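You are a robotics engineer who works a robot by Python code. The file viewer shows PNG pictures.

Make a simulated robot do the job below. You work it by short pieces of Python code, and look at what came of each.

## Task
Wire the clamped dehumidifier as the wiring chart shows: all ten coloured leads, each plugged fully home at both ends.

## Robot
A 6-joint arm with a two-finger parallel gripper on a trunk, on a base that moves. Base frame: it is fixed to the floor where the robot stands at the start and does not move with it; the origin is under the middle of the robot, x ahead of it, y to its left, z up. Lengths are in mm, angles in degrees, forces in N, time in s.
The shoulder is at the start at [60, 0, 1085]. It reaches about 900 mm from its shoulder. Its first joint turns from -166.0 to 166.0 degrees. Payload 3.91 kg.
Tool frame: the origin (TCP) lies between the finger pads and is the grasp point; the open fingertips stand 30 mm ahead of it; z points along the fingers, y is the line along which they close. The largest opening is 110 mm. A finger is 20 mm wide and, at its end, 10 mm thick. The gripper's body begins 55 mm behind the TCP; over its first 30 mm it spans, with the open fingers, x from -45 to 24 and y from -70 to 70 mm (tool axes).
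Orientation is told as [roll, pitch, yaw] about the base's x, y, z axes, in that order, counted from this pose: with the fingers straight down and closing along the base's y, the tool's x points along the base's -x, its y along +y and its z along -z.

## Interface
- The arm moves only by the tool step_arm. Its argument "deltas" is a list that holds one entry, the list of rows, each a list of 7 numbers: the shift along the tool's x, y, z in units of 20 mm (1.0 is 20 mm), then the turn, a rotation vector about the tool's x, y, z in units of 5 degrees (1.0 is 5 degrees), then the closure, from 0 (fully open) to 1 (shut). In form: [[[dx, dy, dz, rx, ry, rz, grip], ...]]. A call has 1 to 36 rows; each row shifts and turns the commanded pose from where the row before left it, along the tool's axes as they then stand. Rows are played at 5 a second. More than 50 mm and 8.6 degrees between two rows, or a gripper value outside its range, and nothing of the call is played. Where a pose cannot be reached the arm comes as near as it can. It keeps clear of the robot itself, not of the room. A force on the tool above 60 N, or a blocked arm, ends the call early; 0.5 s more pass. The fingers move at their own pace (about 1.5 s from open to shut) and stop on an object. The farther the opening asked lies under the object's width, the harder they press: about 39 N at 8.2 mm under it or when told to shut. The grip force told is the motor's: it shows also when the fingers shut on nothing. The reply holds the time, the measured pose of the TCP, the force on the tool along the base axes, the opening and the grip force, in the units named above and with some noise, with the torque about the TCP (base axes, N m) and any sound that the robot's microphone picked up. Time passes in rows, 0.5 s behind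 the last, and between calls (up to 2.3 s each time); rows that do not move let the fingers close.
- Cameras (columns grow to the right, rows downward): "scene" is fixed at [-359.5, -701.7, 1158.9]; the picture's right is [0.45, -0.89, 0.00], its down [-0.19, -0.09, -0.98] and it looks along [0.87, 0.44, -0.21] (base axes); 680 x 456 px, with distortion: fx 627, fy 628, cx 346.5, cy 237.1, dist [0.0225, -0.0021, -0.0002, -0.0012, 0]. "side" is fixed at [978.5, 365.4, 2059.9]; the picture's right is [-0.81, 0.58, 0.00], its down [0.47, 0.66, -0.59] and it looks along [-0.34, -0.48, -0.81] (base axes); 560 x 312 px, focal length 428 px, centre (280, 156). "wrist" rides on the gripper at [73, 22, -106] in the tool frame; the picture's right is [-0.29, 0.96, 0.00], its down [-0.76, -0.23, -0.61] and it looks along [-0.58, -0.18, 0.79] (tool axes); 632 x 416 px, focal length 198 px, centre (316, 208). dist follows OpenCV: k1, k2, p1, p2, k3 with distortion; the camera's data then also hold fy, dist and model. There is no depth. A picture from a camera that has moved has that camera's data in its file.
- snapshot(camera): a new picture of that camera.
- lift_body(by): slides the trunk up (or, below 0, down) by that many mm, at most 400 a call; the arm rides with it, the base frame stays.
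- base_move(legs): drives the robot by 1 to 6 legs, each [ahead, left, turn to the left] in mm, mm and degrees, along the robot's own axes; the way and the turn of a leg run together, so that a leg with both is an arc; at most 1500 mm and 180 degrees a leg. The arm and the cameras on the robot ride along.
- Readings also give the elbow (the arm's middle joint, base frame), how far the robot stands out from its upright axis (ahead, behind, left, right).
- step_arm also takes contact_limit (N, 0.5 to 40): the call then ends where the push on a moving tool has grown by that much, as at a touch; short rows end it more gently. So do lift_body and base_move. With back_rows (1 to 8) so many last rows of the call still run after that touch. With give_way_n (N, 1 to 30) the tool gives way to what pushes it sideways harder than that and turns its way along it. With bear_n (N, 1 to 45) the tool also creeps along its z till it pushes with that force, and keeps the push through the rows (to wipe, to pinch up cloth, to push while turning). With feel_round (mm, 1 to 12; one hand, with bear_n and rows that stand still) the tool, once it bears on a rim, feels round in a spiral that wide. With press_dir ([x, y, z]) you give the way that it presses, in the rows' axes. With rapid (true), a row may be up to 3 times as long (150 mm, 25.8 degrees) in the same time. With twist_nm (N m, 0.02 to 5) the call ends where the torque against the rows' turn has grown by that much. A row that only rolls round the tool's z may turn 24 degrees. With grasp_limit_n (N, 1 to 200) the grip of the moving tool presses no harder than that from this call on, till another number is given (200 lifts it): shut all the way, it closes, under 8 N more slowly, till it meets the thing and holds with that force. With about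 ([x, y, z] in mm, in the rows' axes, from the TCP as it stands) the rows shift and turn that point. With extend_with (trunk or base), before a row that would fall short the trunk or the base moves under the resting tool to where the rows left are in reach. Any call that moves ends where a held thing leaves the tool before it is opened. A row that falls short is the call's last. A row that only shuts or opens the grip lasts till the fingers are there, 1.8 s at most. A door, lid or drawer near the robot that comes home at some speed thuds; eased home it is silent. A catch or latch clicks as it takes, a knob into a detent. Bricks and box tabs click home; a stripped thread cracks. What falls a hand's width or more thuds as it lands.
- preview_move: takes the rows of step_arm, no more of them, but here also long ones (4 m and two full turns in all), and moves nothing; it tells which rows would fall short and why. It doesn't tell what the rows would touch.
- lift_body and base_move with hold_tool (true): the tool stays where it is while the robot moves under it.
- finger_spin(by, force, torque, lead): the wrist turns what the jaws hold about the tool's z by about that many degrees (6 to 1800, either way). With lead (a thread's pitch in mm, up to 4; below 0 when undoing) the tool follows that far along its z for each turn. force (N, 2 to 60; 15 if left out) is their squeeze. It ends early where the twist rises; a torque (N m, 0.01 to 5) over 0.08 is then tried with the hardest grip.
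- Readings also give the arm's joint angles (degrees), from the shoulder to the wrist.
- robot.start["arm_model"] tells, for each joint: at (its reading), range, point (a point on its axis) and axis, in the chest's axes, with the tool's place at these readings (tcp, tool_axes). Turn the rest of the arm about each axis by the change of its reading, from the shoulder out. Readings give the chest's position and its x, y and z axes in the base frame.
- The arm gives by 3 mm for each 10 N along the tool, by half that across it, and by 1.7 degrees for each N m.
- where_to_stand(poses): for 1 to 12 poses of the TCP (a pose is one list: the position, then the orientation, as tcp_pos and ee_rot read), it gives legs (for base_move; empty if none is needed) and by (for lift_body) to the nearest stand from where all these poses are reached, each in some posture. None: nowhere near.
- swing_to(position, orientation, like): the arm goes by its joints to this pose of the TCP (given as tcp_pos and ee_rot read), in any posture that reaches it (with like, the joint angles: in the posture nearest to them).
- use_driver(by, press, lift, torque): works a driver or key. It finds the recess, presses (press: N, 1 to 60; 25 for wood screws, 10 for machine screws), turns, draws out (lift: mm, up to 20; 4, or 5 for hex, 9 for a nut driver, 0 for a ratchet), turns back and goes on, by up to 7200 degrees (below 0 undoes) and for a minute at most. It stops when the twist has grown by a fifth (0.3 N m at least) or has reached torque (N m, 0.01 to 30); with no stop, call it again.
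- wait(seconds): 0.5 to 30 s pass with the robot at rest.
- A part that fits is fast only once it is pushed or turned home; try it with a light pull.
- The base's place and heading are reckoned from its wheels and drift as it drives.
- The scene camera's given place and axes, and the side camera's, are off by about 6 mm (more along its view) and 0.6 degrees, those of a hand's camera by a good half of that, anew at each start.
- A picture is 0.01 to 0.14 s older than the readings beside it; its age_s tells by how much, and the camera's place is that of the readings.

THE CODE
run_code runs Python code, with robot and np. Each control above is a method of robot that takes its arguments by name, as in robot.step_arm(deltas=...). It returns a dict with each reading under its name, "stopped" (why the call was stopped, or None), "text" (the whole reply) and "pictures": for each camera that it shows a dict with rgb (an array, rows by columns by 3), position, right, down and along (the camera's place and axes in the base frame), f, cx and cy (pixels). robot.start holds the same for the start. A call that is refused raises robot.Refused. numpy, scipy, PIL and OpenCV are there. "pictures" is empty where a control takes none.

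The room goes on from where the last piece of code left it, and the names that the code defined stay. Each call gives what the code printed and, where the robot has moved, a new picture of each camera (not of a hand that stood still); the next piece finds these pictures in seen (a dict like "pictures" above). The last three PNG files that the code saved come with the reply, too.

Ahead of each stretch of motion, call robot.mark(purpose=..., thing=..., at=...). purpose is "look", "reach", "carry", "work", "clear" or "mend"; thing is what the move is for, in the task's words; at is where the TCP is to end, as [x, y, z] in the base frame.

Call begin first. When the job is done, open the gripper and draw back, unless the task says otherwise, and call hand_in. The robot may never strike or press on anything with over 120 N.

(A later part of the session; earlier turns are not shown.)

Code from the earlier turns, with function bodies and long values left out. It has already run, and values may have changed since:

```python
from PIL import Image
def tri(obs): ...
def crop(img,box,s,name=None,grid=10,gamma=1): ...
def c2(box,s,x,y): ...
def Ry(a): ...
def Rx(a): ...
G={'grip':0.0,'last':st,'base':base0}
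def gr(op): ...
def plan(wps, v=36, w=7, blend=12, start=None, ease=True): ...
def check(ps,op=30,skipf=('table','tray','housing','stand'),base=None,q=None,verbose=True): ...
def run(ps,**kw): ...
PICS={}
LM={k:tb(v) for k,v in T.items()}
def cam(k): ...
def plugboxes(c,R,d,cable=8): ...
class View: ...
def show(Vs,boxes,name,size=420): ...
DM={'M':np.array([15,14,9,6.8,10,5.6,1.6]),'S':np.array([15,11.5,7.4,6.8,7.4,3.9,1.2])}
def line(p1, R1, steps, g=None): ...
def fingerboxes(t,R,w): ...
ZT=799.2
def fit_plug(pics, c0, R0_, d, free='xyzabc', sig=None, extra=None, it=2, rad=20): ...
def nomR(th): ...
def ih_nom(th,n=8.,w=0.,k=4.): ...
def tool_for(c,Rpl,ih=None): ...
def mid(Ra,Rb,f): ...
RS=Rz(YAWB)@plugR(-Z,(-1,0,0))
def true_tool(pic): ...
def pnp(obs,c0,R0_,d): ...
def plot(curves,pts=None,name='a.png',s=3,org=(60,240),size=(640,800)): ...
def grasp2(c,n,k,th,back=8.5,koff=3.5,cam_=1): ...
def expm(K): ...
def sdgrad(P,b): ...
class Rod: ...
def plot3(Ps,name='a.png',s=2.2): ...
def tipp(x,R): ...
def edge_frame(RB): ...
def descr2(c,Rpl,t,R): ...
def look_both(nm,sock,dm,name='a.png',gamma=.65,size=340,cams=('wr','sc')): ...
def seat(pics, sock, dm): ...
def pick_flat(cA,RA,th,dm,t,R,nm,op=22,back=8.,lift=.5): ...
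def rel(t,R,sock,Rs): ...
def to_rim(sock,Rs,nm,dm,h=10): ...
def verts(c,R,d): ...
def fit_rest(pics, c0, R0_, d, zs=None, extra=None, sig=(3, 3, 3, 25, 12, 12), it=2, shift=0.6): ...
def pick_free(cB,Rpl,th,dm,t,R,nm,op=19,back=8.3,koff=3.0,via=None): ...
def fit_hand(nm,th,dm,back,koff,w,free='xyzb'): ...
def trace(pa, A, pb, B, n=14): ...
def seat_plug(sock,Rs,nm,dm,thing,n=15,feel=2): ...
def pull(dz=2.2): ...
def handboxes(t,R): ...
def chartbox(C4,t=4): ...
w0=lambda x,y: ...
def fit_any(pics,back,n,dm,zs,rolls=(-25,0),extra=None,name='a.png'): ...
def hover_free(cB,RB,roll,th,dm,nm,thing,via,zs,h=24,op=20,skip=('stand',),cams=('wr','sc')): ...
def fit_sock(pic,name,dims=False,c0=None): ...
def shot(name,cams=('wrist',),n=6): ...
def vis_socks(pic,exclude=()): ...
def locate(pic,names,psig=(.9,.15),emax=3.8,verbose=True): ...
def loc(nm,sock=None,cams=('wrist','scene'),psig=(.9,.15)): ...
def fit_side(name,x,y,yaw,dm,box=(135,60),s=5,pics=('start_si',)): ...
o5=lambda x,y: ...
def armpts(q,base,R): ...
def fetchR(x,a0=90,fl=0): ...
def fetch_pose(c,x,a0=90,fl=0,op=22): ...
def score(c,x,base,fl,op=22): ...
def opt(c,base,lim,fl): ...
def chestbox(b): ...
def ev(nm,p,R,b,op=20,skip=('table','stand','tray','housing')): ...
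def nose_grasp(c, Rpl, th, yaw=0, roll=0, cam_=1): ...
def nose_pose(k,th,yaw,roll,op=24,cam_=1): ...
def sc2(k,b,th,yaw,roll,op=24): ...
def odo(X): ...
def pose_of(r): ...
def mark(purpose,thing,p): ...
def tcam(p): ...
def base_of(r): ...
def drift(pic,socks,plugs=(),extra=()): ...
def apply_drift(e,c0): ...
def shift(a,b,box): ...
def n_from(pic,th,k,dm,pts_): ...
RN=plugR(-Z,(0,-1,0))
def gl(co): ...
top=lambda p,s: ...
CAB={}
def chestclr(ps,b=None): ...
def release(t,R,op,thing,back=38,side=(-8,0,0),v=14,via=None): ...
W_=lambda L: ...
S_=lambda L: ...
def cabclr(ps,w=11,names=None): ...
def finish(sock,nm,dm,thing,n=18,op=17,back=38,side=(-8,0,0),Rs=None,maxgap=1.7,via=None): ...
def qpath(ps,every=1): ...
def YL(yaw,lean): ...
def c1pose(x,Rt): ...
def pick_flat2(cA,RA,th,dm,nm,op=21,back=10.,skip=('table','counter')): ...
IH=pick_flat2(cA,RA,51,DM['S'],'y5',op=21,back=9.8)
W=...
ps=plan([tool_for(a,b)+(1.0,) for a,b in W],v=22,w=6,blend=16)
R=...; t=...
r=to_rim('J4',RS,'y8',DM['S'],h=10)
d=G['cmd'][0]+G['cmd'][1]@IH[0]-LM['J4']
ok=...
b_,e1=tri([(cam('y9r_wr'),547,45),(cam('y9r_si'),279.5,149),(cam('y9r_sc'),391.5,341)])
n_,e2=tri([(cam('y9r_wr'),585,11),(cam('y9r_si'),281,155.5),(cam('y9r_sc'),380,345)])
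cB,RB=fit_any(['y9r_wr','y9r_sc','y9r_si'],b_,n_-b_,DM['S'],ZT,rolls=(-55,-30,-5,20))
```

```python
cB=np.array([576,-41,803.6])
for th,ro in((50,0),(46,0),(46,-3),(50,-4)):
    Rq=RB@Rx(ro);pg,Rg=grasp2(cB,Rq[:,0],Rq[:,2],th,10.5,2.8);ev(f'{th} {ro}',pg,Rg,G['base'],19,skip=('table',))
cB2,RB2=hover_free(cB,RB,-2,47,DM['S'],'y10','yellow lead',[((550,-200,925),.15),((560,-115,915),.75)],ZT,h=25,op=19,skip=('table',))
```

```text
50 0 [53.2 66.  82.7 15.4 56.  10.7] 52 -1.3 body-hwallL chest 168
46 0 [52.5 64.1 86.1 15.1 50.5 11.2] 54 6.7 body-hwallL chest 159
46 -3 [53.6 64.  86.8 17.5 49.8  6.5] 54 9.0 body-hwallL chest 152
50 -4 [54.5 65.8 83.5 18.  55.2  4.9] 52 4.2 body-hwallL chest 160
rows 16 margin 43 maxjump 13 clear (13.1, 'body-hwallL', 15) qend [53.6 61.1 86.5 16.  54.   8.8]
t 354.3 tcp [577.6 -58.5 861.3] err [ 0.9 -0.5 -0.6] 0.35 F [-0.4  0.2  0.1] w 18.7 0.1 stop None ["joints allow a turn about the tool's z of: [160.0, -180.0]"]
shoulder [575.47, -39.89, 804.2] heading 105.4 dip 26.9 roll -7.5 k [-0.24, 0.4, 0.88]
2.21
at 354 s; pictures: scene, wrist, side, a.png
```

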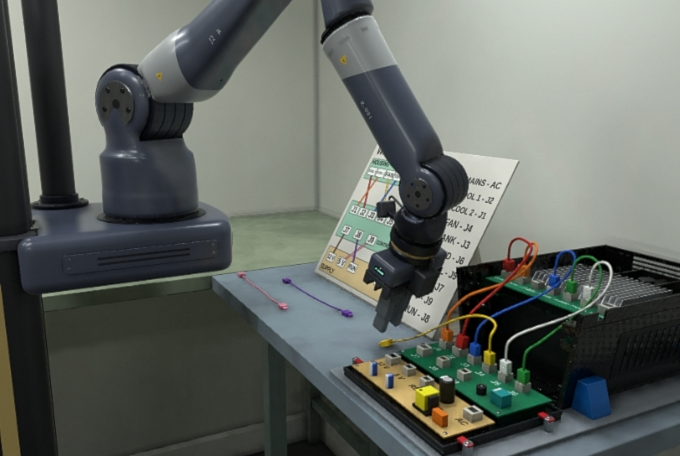

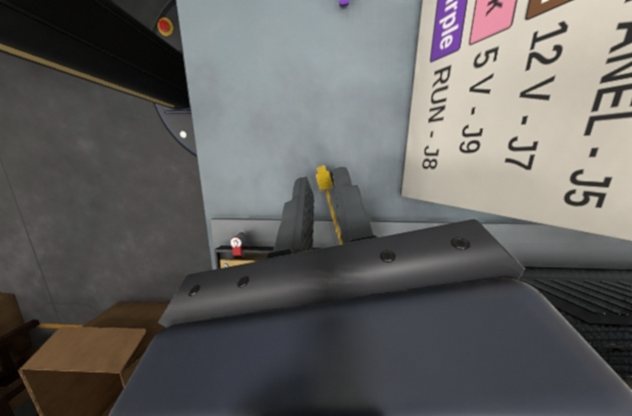

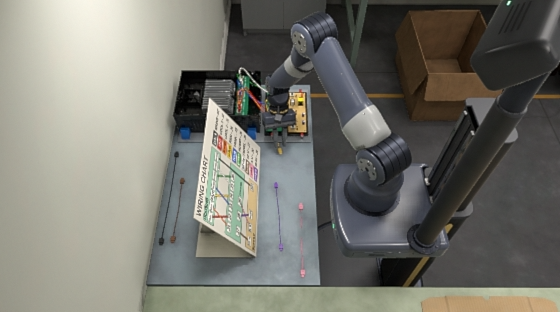

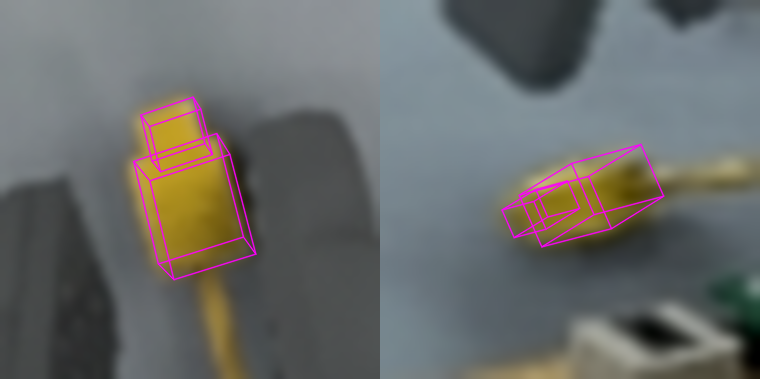

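```python
def pick_free2(cB,Rpl,Rtrue,th,dm,nm,op=19,back=10.5,koff=2.8,skip=('table',)):
    pg,Rg=grasp2(cB,Rpl[:,0],Rpl[:,2],th,back,koff);d=np.linalg.norm(pg-G['cmd'][0])
    ps=line(pg,Rg,[4,5,5,5,5,4,2.5,1.5,.8] if d>26 else [4,5,5,4,2.5,1.5,.8],gr(op));assert check(ps,op=op,skipf=skip)
    r=run(ps+[ps[-1]],contact_limit=2.5)
    p0,R_=G['cmd'];up=[0,0,.4] if r['stopped'] else [0,0,0]
    shot(nm+'o',('wrist','scene'));t,R=true_tool(nm+'o_wr');print('by the pose:',end=' ');ih0=descr2(cB,Rtrue,t,R)
    c,Rr,e,Vs,B=fit_plug([nm+'o_wr'],cB,Rtrue,dm,free='xyz',extra=fingerboxes(t,R,op),sig=[1.5,2,1,3,3,3]);print('open fit',round(e,2),end=' ');ih=descr2(c,Rr,t,R)
    im1=show(Vs,B[:2]+B[3:5],None,400);N=nomR(th);x=N.T@(ih[0]-[-10,0,30])
    r=run([(p0+up,R_,1.0)]*2)
    shot(nm,('wrist','scene'));t,R=true_tool(nm+'_wr');G['cmd']=(t,R)
    ih=ih_nom(th,x[0],0,x[2]);v=View(cam(nm+'_wr'),t+R@ih[0]-4*(R@ih[1])[:,0],20)
    Image.fromarray(np.hstack([im1,show([v],plugboxes(t+R@ih[0],R@ih[1],dm)[:2],None,400)])).save('a.png');return ih
Rq=mid(RB,RB2,.6)
IH=pick_free2(cB2,Rq@Rx(-1),Rq,46,DM['S'],'y11',op=18,back=10.8,koff=2.8)
```

```text
rows 7 margin 55 maxjump 2 clear (12.9, 'body-hwallL', 0) qend [53.  63.  88.6 17.1 47.1  5.3]
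t 356.1 tcp [577.5 -52.5 839.5] err [ 1.9 -0.1  1.8] 0.45 F [-0.   0.2 -0.2] w 18.7 0.0 stop None ["joints allow a turn about the tool's z of: [160.0, -170.0]"]
by the pose: theta 46.1 shoulder from C1 [12.24, 0.97, 1.88] y in plug axes [-0.005, -1.0, 0.018]
open fit 1.94 theta 46.1 shoulder from C1 [10.41, 0.81, 4.48] y in plug axes [-0.005, -1.0, 0.018]
t 357.0 tcp [577.5 -52.  839.6] err [1.9 0.4 1.9] 0.29 F [-0.4  0.2  0.1] w 10.7 38.9 stop None ['mean force: [-0.28, 0.4, -0.03]', "joints allow a turn about the tool's z of: [160.0, -170.0]"]
at 357 s; pictures: scene, wrist, side, a.png
```

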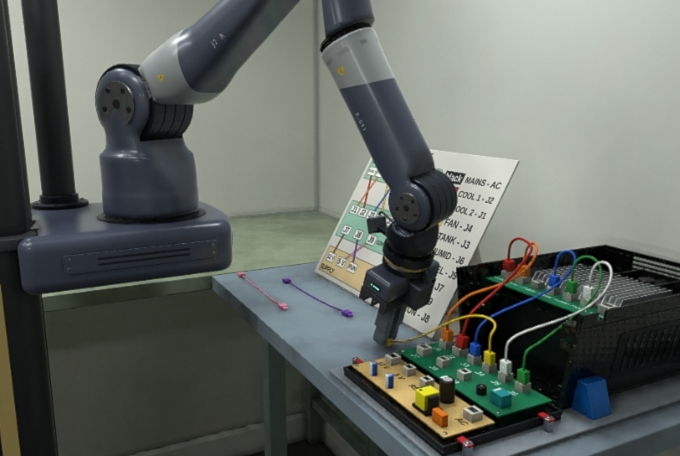

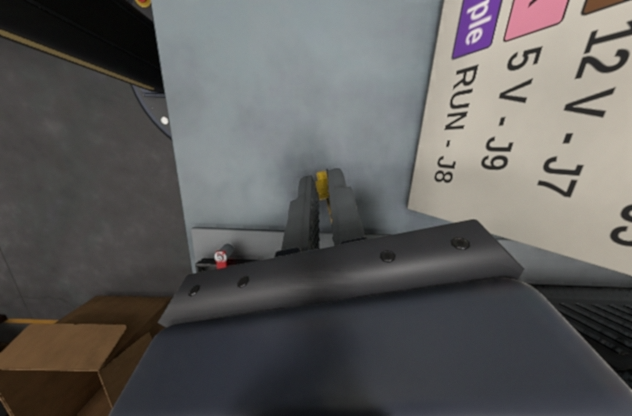

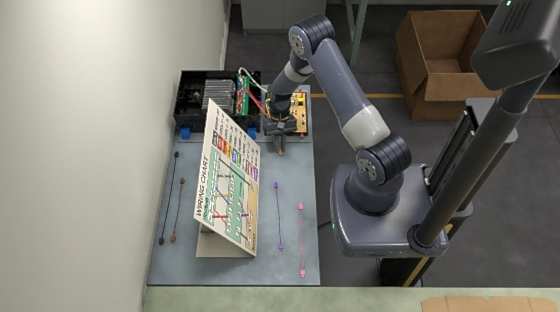

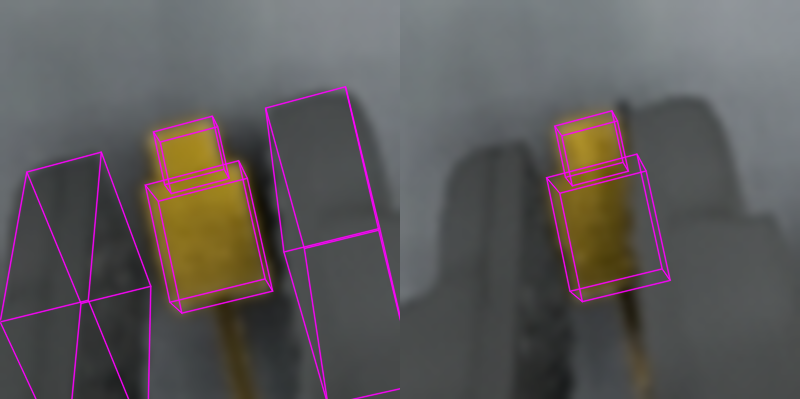

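```python
IH=ih_nom(46,11.1,0,2.4)
Image.fromarray(crop(PICS['g12r_wr']['rgb'],(320,0,560,230),4,gamma=.7)).save('a.png')
Image.fromarray(crop(PICS['y11_sc']['rgb'],(435,225,620,385),6,gamma=.7)).save('b.png')
print([top(cam('g12r_wr'),s) for s in('J1','J2','J3')])
```

```text
[(np.float64(562.7770437355), np.float64(-165.92272279787613)), (np.float64(483.4611755245938), np.float64(-129.5420393684421)), (np.float64(412.40227525558146), np.float64(-96.40374767478073))]
at 357 s; pictures: a.png, b.png
```

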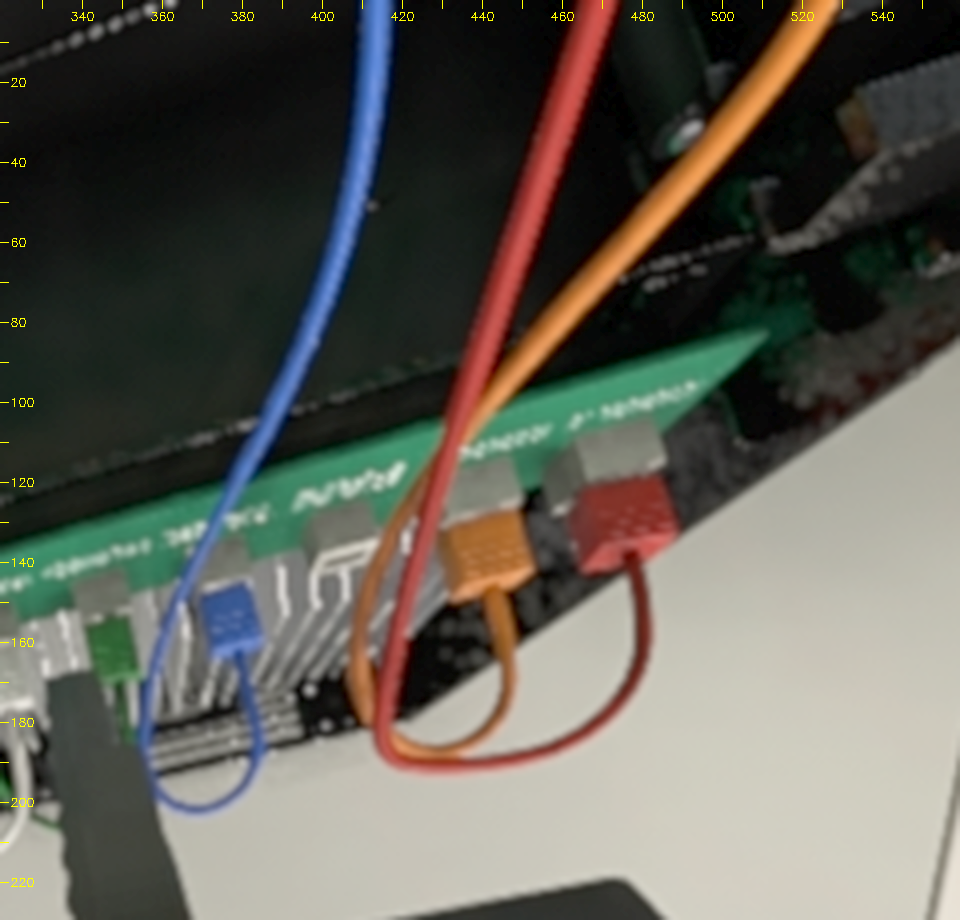

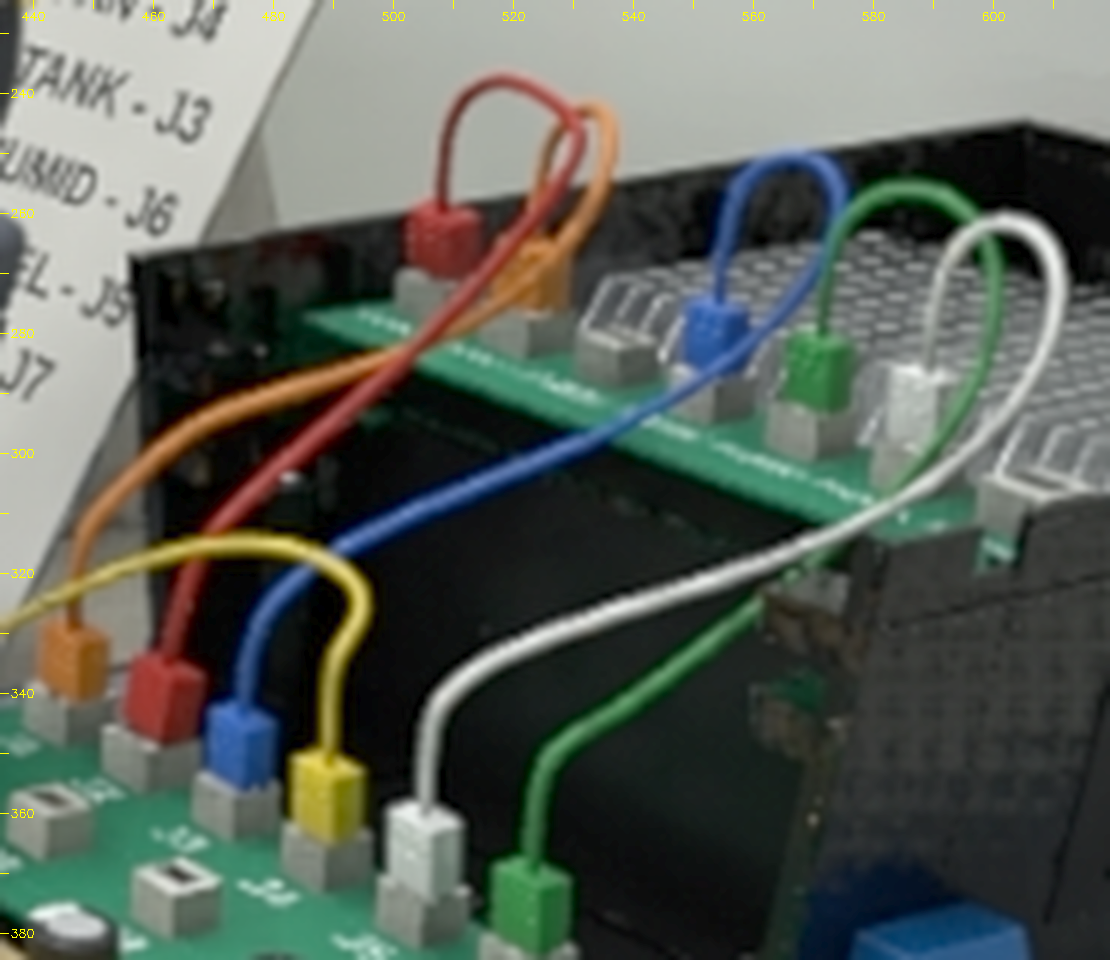

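```python
pw,psn=cam('g12r_wr'),cam('y11_sc')
W_=lambda L:[c2((320,0),4,*x) for x in L];S_=lambda L:[c2((435,225),6,*x) for x in L]
CAB['red']=trace(pw,[top(pw,'J2')]+W_([(598,0),(545,150),(495,310),(450,450),(415,570),(392,680),(384,740),(405,765),(470,767),(560,748),(620,700),(644,630),(632,555)]),psn,S_([(170,655),(190,575),(235,505),(320,430),(410,350),(490,265),(550,195),(578,135),(550,98),(500,79),(458,105),(443,160),(441,205)]),n=24)[0]
CAB['orange']=trace(pw,[top(pw,'J1')]+W_([(822,0),(720,130),(610,260),(500,385),(420,490),(372,580),(358,660),(378,720),(430,750),(480,735),(506,680),(493,590)]),psn,S_([(72,620),(82,540),(130,470),(200,420),(310,382),(410,352),(500,300),(570,235),(607,170),(605,118),(585,107),(555,135),(540,190),(535,238)]),n=24)[0]
CAB['blue']=trace(pw,[top(pw,'J3')]+W_([(377,0),(365,150),(330,280),(275,410),(215,520),(170,620),(146,730),(160,795),(198,810),(240,795),(258,740),(240,655)]),psn,S_([(243,705),(255,630),(300,570),(380,530),(500,478),(620,425),(720,365),(800,290),(838,220),(830,172),(795,158),(750,175),(725,230),(719,298)]),n=24)[0]
print(np.hstack([CAB['red'],CAB['orange'],CAB['blue']]).round(0).astype(int))
```

```text
[[ 614 -173  856  611 -144  857  613 -201  856]
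 [ 621 -166  854  607 -150  865  611 -204  865]
 [ 623 -166  863  603 -156  873  612 -206  875]
 [ 623 -170  873  603 -159  882  620 -205  882]
 [ 626 -174  882  611 -151  883  629 -203  885]
 [ 629 -178  891  620 -148  887  639 -202  887]
 [ 636 -182  899  627 -150  894  649 -201  888]
 [ 644 -184  905  632 -157  901  659 -202  891]
 [ 652 -186  912  639 -164  907  668 -205  894]
 [ 660 -189  919  647 -169  911  677 -209  898]
 [ 666 -192  927  654 -176  915  684 -214  903]
 [ 672 -196  935  662 -183  919  691 -220  908]
 [ 678 -198  943  670 -189  923  697 -226  914]
 [ 686 -200  950  674 -196  930  703 -232  920]
 [ 691 -203  959  680 -202  937  708 -237  927]
 [ 695 -203  969  688 -205  944  714 -241  935]
 [ 698 -194  974  697 -204  951  718 -245  943]
 [ 701 -184  975  705 -202  958  723 -248  952]
 [ 702 -173  974  712 -196  963  725 -247  961]
 [ 704 -164  970  719 -187  965  726 -239  967]
 [ 707 -155  964  722 -177  966  725 -229  965]
 [ 710 -148  957  721 -170  957  723 -223  957]
 [ 714 -143  949  722 -166  947  721 -222  947]
 [ 717 -141  939  722 -165  937  721 -222  937]]
at 357 s; pictures: none, as the robot has not moved
```

```python
t,R=G['cmd'];c,Rp=t+R@IH[0],R@IH[1]
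W=[(c+[-3,0,26],Rp),((578,-65,885),mid(Rp,RS,.25)),((600,-140,938),mid(Rp,RS,.6)),((635,-212,955),mid(Rp,RS,.95)),((672,-229,952),RS),((690,-228,943),RS)]
ps=plan([tool_for(a,b)+(1.0,) for a,b in W],v=24,w=6,blend=14)
print(cabclr(ps))
if check(ps,op=11,skipf=('table',)):
    mark('carry','yellow lead',tool_for(LM['FAN'],RS)[0]);r=run(ps+[ps[-1]])
    t,R=loc('y12',None,('wrist','scene','side'));rel(t,R,'FAN',RS);G['cmd']=(t,R);look_both('y12','FAN',DM['S'])
    Image.fromarray(np.hstack([crop(PICS['y12_wr']['rgb'],(220,90,420,260),4,gamma=.7),crop(PICS['y12_sc']['rgb'],(460,205,620,375),4,gamma=.7)])).save('b.png')
```

```text
{'red': (9.9, 20), 'orange': (9.1, 20), 'blue': (18.6, 20), 'white': (45.2, 20)}
rows 21 margin 54 maxjump 10 clear (18.9, 'body-hwallL', 0) qend [  65.1   55.9   79.1   64.9   43.6 -113. ]
t 361.8 tcp [ 663.5 -229.1  967.3] err [-0.8 -1.2 -1.4] 0.36 F [ 0.2 -0.2 -0.7] w 10.7 39.0 stop None ["joints allow a turn about the tool's z of: [280.0, -60.0]"]
pose error [-0.63, -0.1, -0.64, -0.06, 0.03, 0.02] n 3 of 5 res [0.2, 0.1, 0.1]
FAN plug - socket [-32.48, -35.47, 22.88] [ 0.  -0.2  0.2]
at 362 s; pictures: scene, wrist, side, a.png, b.png
```

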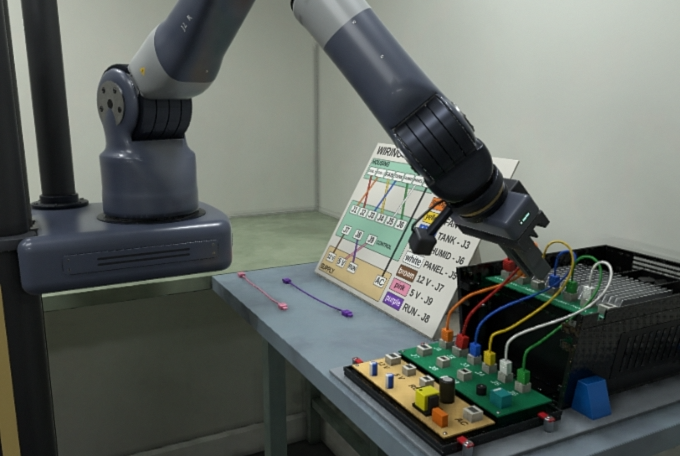

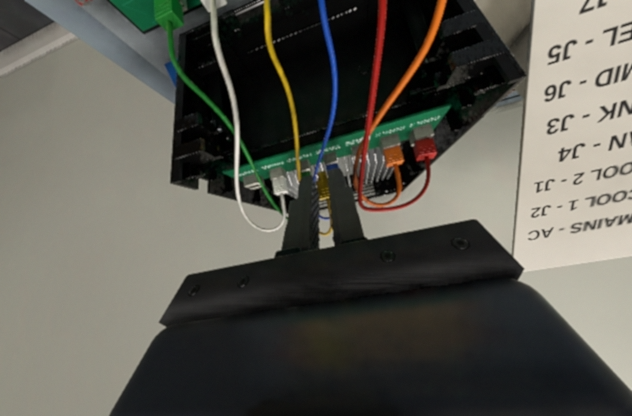

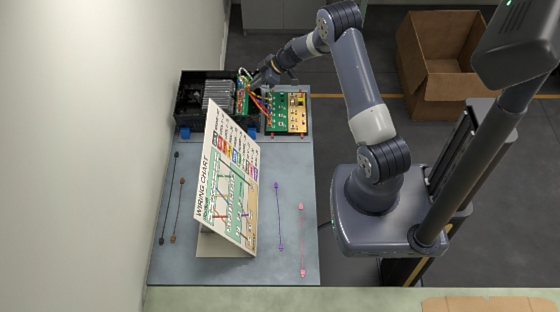

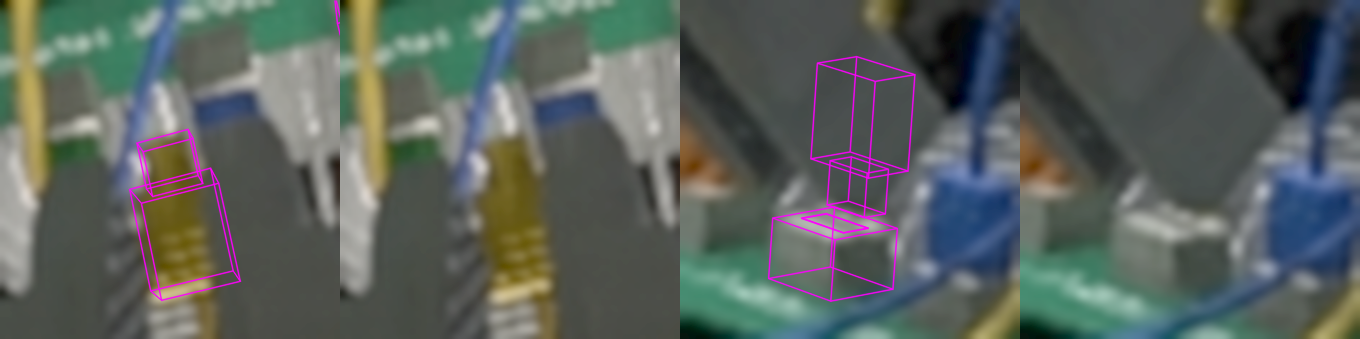

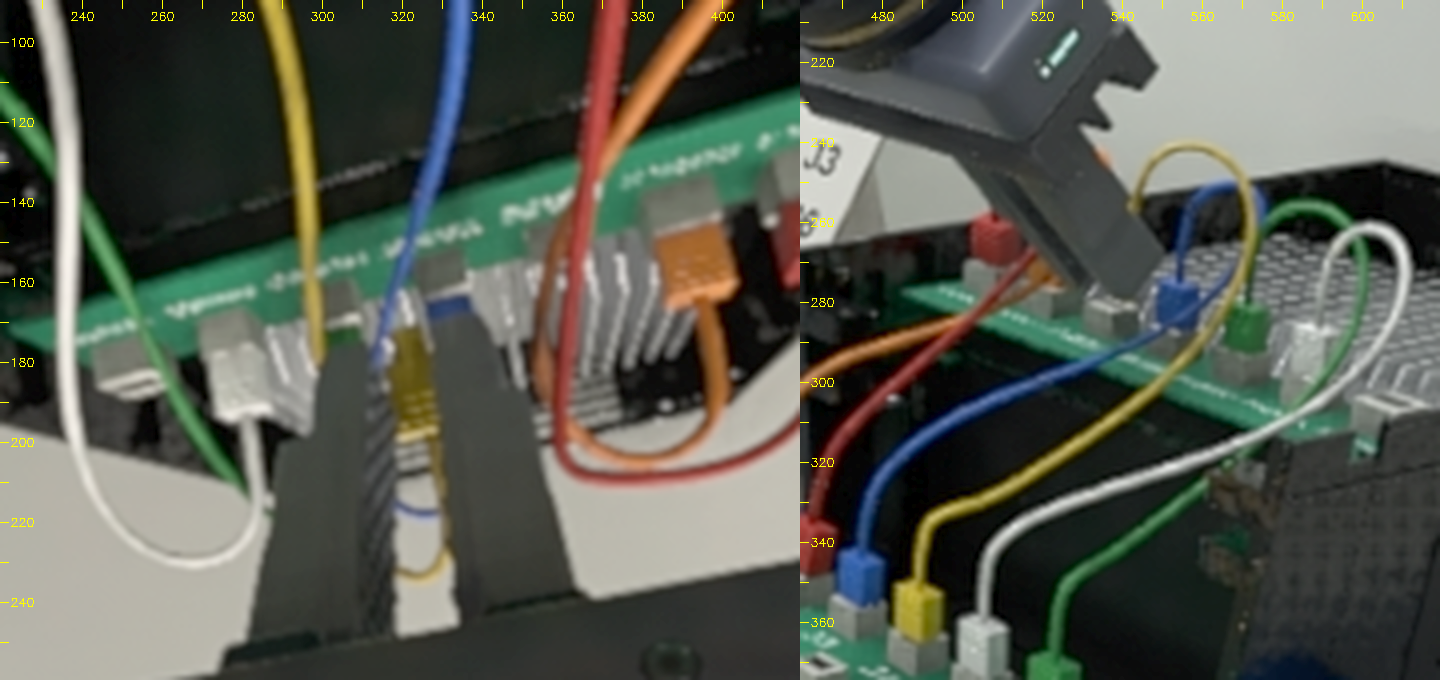

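```python
IH=ih_nom(46,10.6,0,2.5)
W=[((701,-227,935),RS),((705,-204,932),RS),((714,-195.5,930),RS),(LM['FAN']+[0,0,10.5],RS)]
ps=plan([tool_for(a,b)+(1.0,) for a,b in W],v=6,w=6,blend=3)
print(len(ps));r=run(ps+[ps[-1]],contact_limit=3)
t,R=loc('y13','FAN',('wrist','scene'));rel(t,R,'FAN',RS);G['cmd']=(t,R);look_both('y13','FAN',DM['S'])
Image.fromarray(np.hstack([crop(PICS['y13_wr']['rgb'],(220,90,420,260),4,gamma=.7),crop(PICS['y13_sc']['rgb'],(460,205,620,375),4,gamma=.7)])).save('b.png')
```

```text
12
t 365.0 tcp [ 697.2 -193.3  955. ] err [2.  0.9 0.5] 0.22 F [-1.4 -1.1 -0.5] w 10.7 39.1 stop None ["joints allow a turn about the tool's z of: [280.0, -50.0]"]
pose error [-0.83, -0.36, -2.58, -0.04, 0.02, 0.03] n 4 of 6 res [0.3, 0.3, 0.2, 0.2]
FAN plug - socket [0.53, 0.41, 9.68] [-0.  -0.  -0.4]
at 365 s; pictures: scene, wrist, side, a.png, b.png
```

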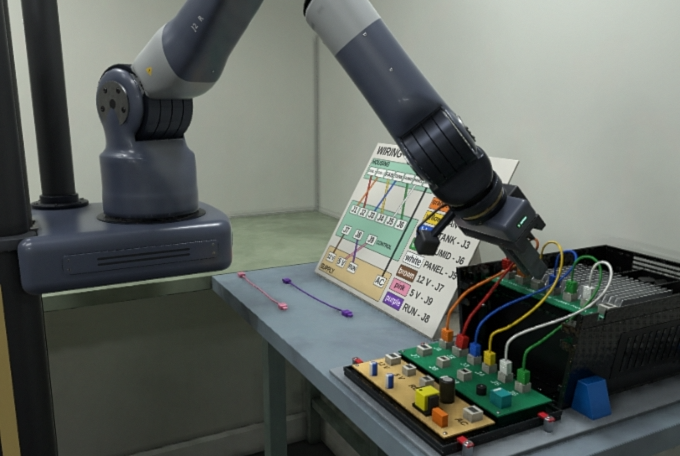

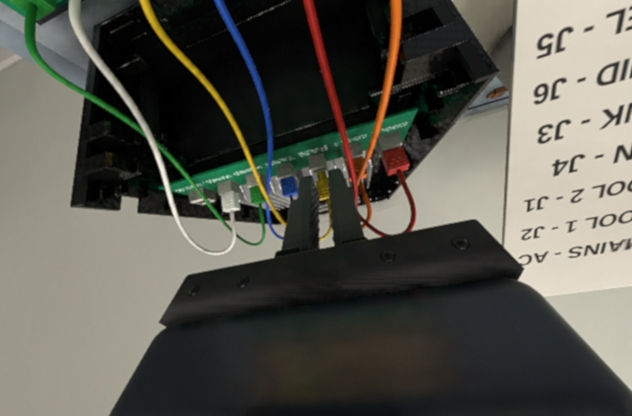

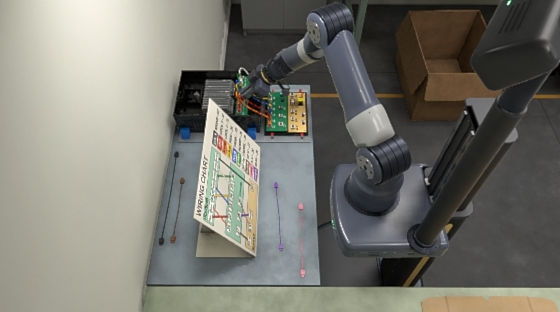

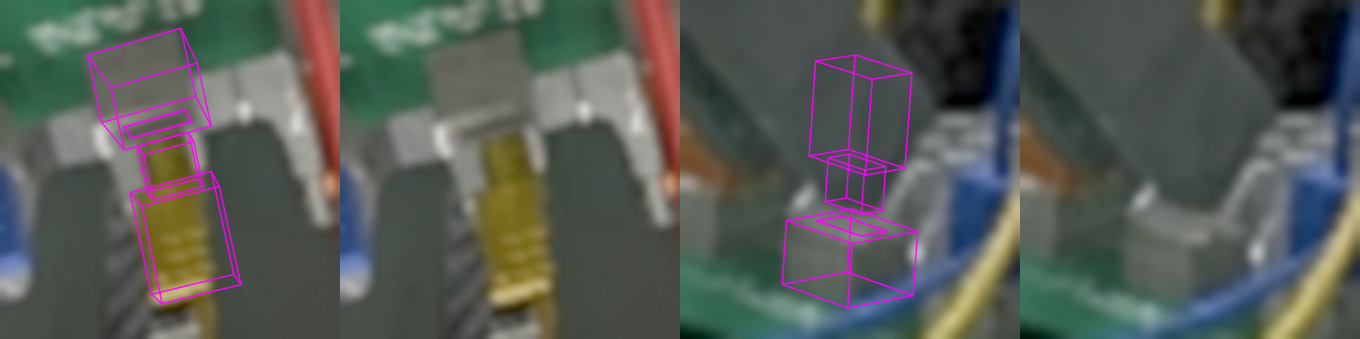

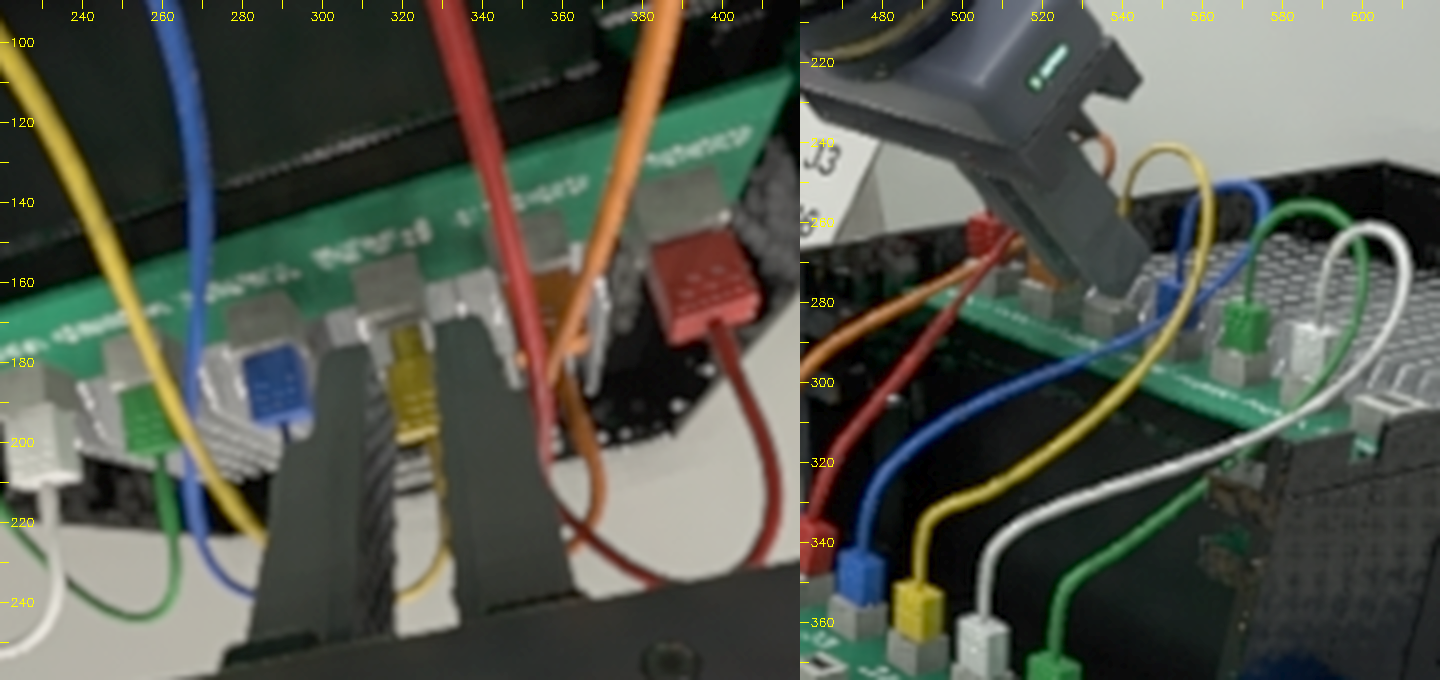

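```python
ok=finish('FAN','y14',DM['S'],'yellow lead',n=18,op=15.5,back=48,side=(-10,-24,0),via=[(11,(0,0,0)),(20,(0,-19,0))])
print(ok)
Image.fromarray(np.hstack([crop(PICS['y14r_wr']['rgb'],(200,90,500,260),3,gamma=.7),crop(PICS['y14r_sc']['rgb'],(430,215,640,385),3,gamma=.7)])).save('a.png')
```

```text
t 366.3 tcp [ 695.8 -192.6  952.1] err [0.7 1.5 2.1] 0.23 F [ 0.7 -0.5  0.9] w 10.7 39.1 stop None ["joints allow a turn about the tool's z of: [290.0, -50.0]"]
t 369.5 tcp [ 694.2 -193.6  943.5] err [-0.9  0.5 -6.5] 2.8 F [-0.7  1.3  2.9] w 10.7 39.1 stop stopped in row 3: it sank and bears again, or is held from two sides; the commanded pose is now the measured one ['mean force: [-1.35, 0.48, 8.36]', "joints allow a turn about the tool's z of: [290.0, -50.0]", 'the tool went since the first touch: [-1.6, 0.4, -6.8]', 'heard: snap', 'stopped in row 3: it sank and bears again, or is held from two sides; the commanded pose is now the measured one']
pose error [-0.21, -1.89, -1.87, -0.08, 0.01, 0.01] n 3 of 5 res [0.2, 0.1, 0.1]
FAN plug - socket [0.71, -0.9, 0.08] [-0.2 -2.7  0.2]
t 370.8 tcp [ 694.5 -193.5  943.9] err [-0.2  1.5 -1.1] 0.51 F [-2.5  0.2 -4.4] w 10.7 38.8 stop None ['mean force: [-2.26, 0.89, -3.46]', "joints allow a turn about the tool's z of: [290.0, -50.0]"]
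pull force [-2.26, 0.89, -3.46]
t 371.6 tcp [ 696.  -193.9  943.1] err [ 1.3  1.2 -0.3] 0.27 F [-0.4 -0.9 -0.5] w 15.8 0.0 stop None ["joints allow a turn about the tool's z of: [290.0, -50.0]"]
t 374.8 tcp [ 648.9 -217.3  976.9] err [-0.8  1.6  0.6] 0.27 F [ 0.1 -0.9  0.2] w 15.9 0.0 stop None ["joints allow a turn about the tool's z of: [290.0, -50.0]"]
pose error [-0.1, -0.21, -1.0, -0.04, 0.03, 0.01] n 6 of 7 res [1.1, 0.8, 0.6, 0.2, 0.4, 0.5]
seat 0.5 0.5
True
at 375 s; pictures: scene, wrist, side, b.png, a.png
```

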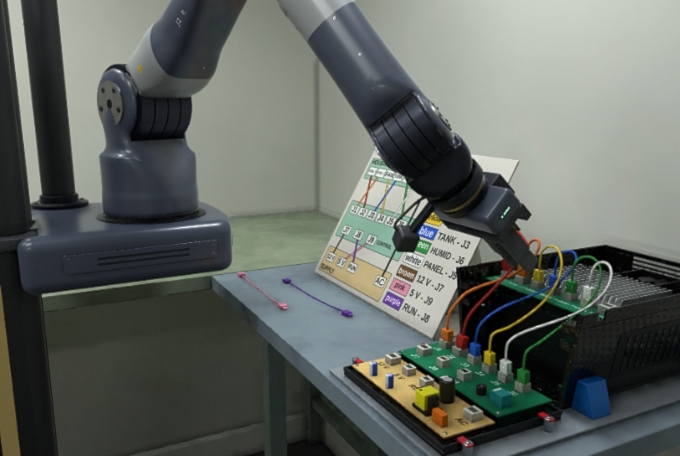

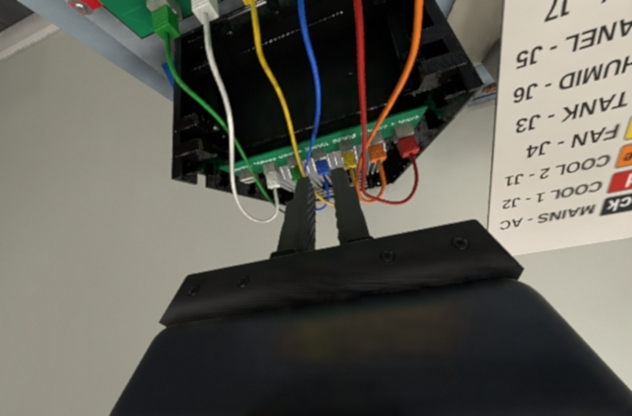

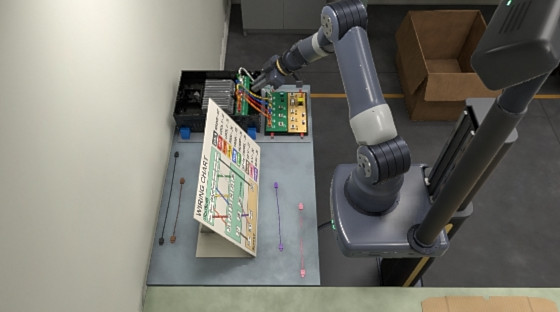

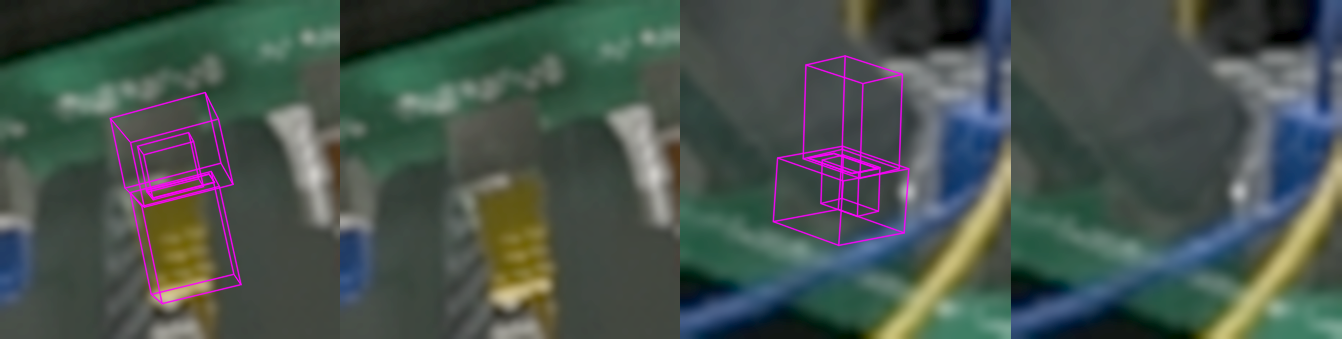

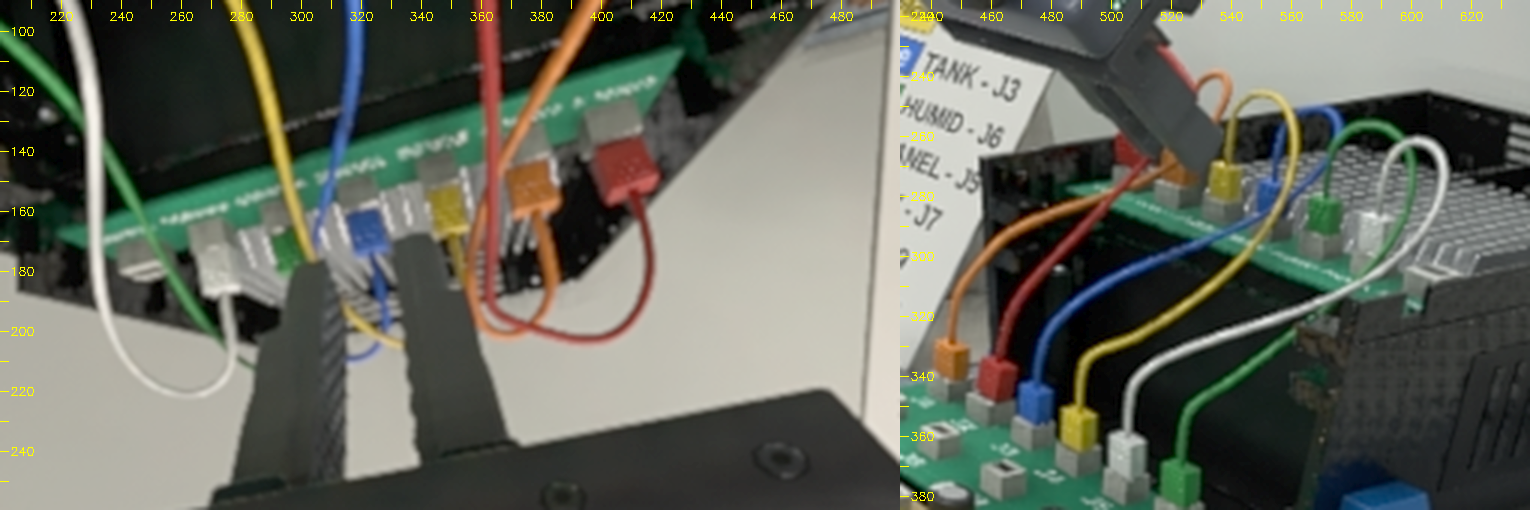

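```python
IH=ih_nom(46,12,0,2.5)
Rtl=Ry(-9)@RS;pg,Rg=tool_for(LM['COOL1']+[-1,0,1.2],Rtl);t,R=G['cmd']
ph=pg-52*Rg[:,2]+[0,1,2]
ps=plan([(t+[-34,2,12],R,gr(17)),(np.array([612,-170,992.]),mid(R,Rg,.6),gr(19)),(np.array([625,-139,984.]),Rg,gr(19)),(ph,Rg,gr(19))],v=22,blend=10)
print(ph,check(ps,op=19),cabclr(ps,names=('red','orange')))
mark('mend','red lead',pg);r=run(ps+[ps[-1]])
t,R=loc('r20','COOL1',('wrist','scene','side'));G['cmd']=(t,R)
Image.fromarray(np.hstack([crop(PICS['r20_wr']['rgb'],(200,0,400,240),4,gamma=.7),crop(PICS['r20_sc']['rgb'],(435,215,595,375),6,gamma=.7)])).save('a.png')
```

```text
rows 9 margin 31 maxjump 5 clear (21.6, 'finger-hwallL', 8) qend [  64.2   49.9   99.7   90.4   45.5 -140.6]
[ 649.1 -137.1  975.6] True {'red': (18.2, 0), 'orange': (24.1, 0)}
t 377.0 tcp [ 648.7 -136.6  977.6] err [-0.4  0.5  2. ] 0.32 F [ 0.1 -0.2  0.4] w 19.9 0.1 stop None ["joints allow a turn about the tool's z of: [310.0, -30.0]"]
pose error [-0.02, -1.23, -2.96, 0.08, -0.06, -0.07] n 5 of 8 res [0.1, 0.5, 0.7, 0.4, 0.6]
at 377 s; pictures: scene, wrist, side, a.png
```

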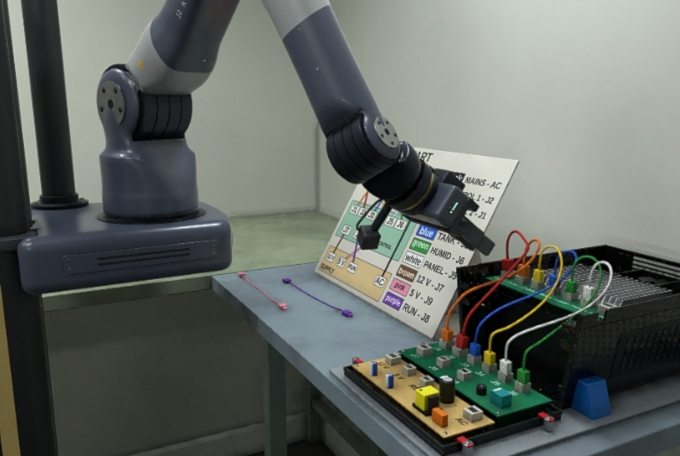

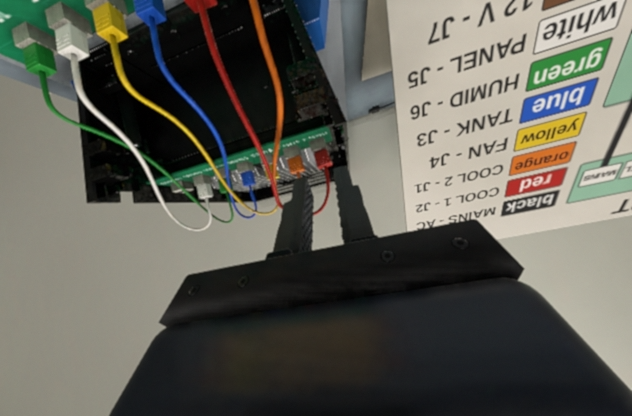

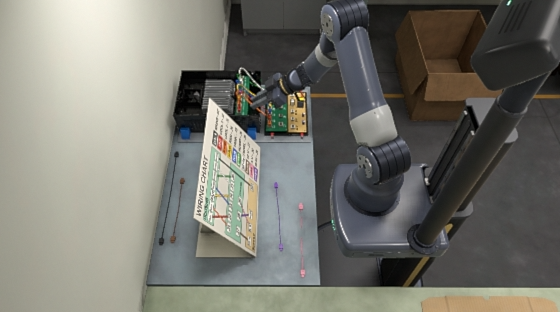

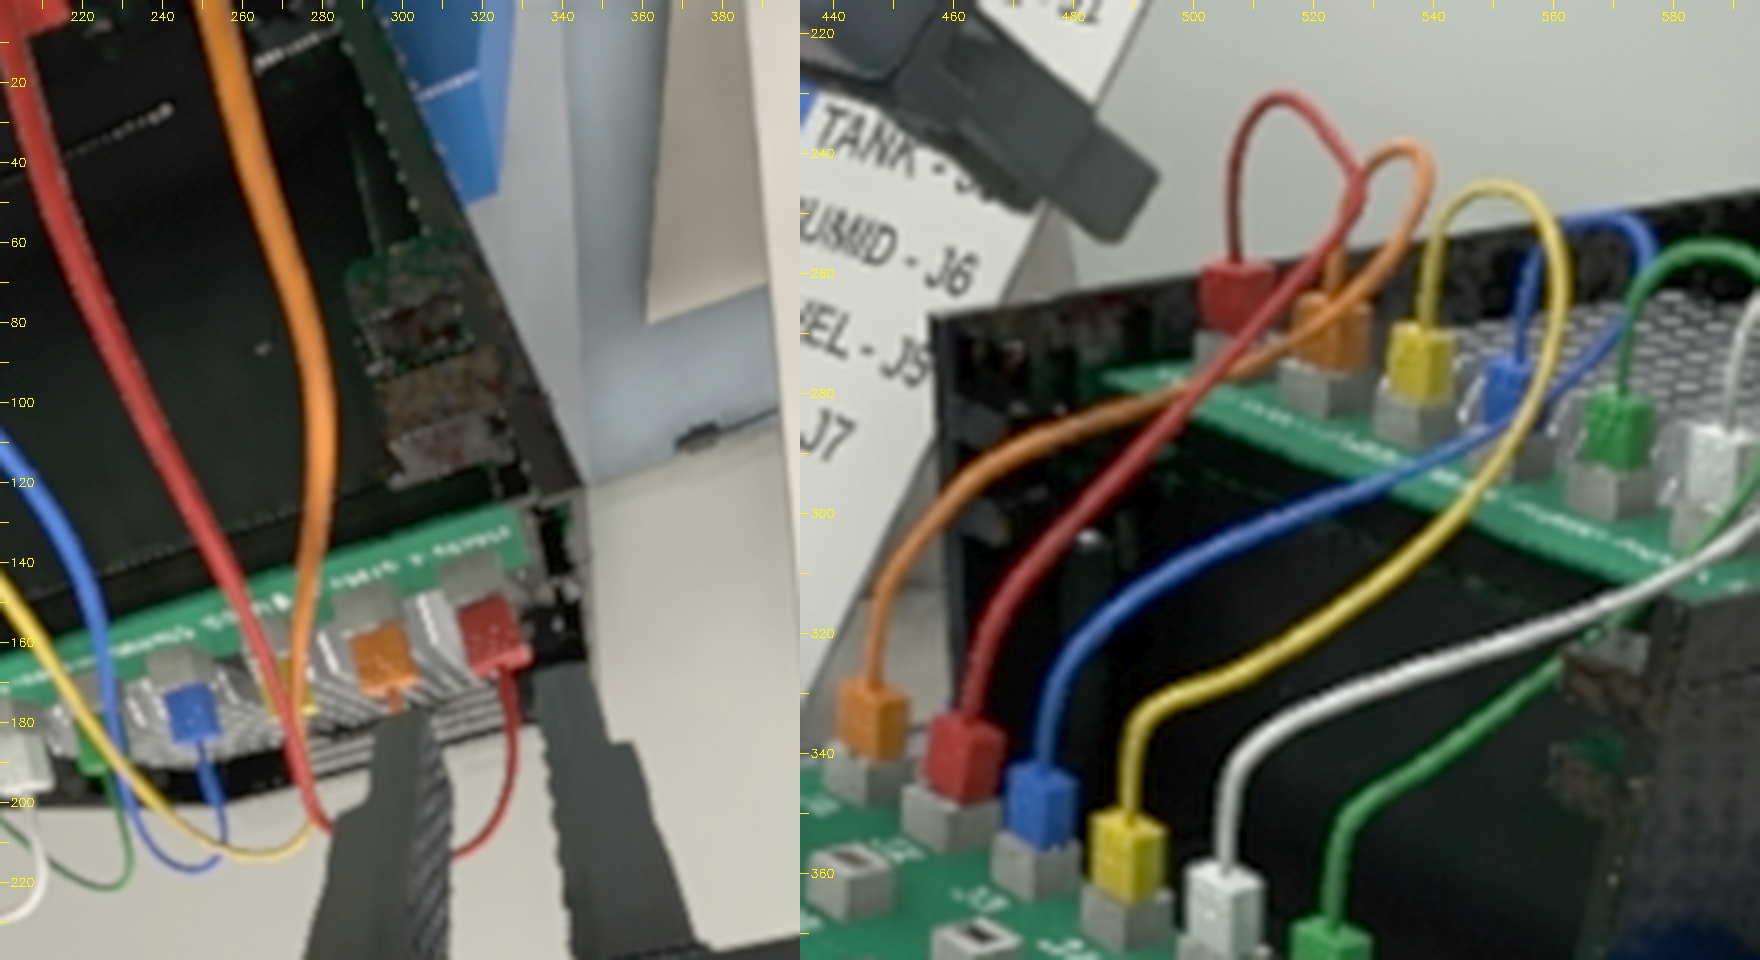

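```python
pw,psn=cam('r20_wr'),cam('r20_sc')
W_=lambda L:[c2((200,0),4,*x) for x in L];S_=lambda L:[c2((435,215),6,x[0]-800,x[1]) for x in L]
for s_,a_,b_ in(('COOL1',(503,668),(1237,264)),('COOL2',(394,690),(1333,297)),('TANK',(200,740),(1519,362))):
    X,e=tri([(pw,)+tuple(W_([a_])[0]),(psn,)+tuple(S_([b_])[0])]);print(s_,X-LM[s_],e)
CAB['red']=trace(pw,W_([(5,20),(40,170),(100,320),(170,460),(235,590),(278,700),(302,780),(330,830),(390,858),(450,857),(490,830),(512,765),(503,668)]),psn,S_([(966,715),(985,630),(1030,560),(1110,480),(1190,405),(1270,310),(1335,230),(1358,180),(1325,128),(1282,98),(1248,125),(1234,190),(1237,264)]),n=24)[0]
print(CAB['red'].round(0).T)
Image.fromarray(np.hstack([crop(PICS['y8_wr']['rgb'],(330,110,470,200),6,gamma=.7),crop(PICS['r20_sc']['rgb'],(435,315,495,360),12,gamma=.7)])).save('a.png')
for k in('y8_wr','r20_sc'): print([np.round(top(cam(k),s_),1) for s_ in('J1','J2','J3')])
```

```text
COOL1 [-2.   1.7 18. ] [0.6, 0.6]
COOL2 [ 0.3  0.4 16.1] [0.0, 0.0]
TANK [ 0.5  0.4 15.1] [0.1, 0.1]
[[ 616.  617.  620.  625.  632.  640.  648.  656.  664.  671.  678.  684.  690.  696.  702.  707.  708.  709.  711.  713.  714.  715.  717.  719.]
 [-172. -172. -173. -174. -175. -176. -177. -178. -179. -180. -181. -183. -185. -186. -187. -184. -176. -167. -157. -148. -142. -139. -137. -137.]
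 [ 858.  868.  877.  885.  893.  899.  905.  911.  917.  924.  931.  938.  946.  954.  962.  969.  976.  979.  979.  975.  967.  958.  948.  939.]]
[array([441.3, 156.1]), array([399.8, 166.9]), array([360.9, 176.9])]
[array([447. , 329.1]), array([460.2, 336.2]), array([474.6, 343.8])]
at 377 s; pictures: a.png
```

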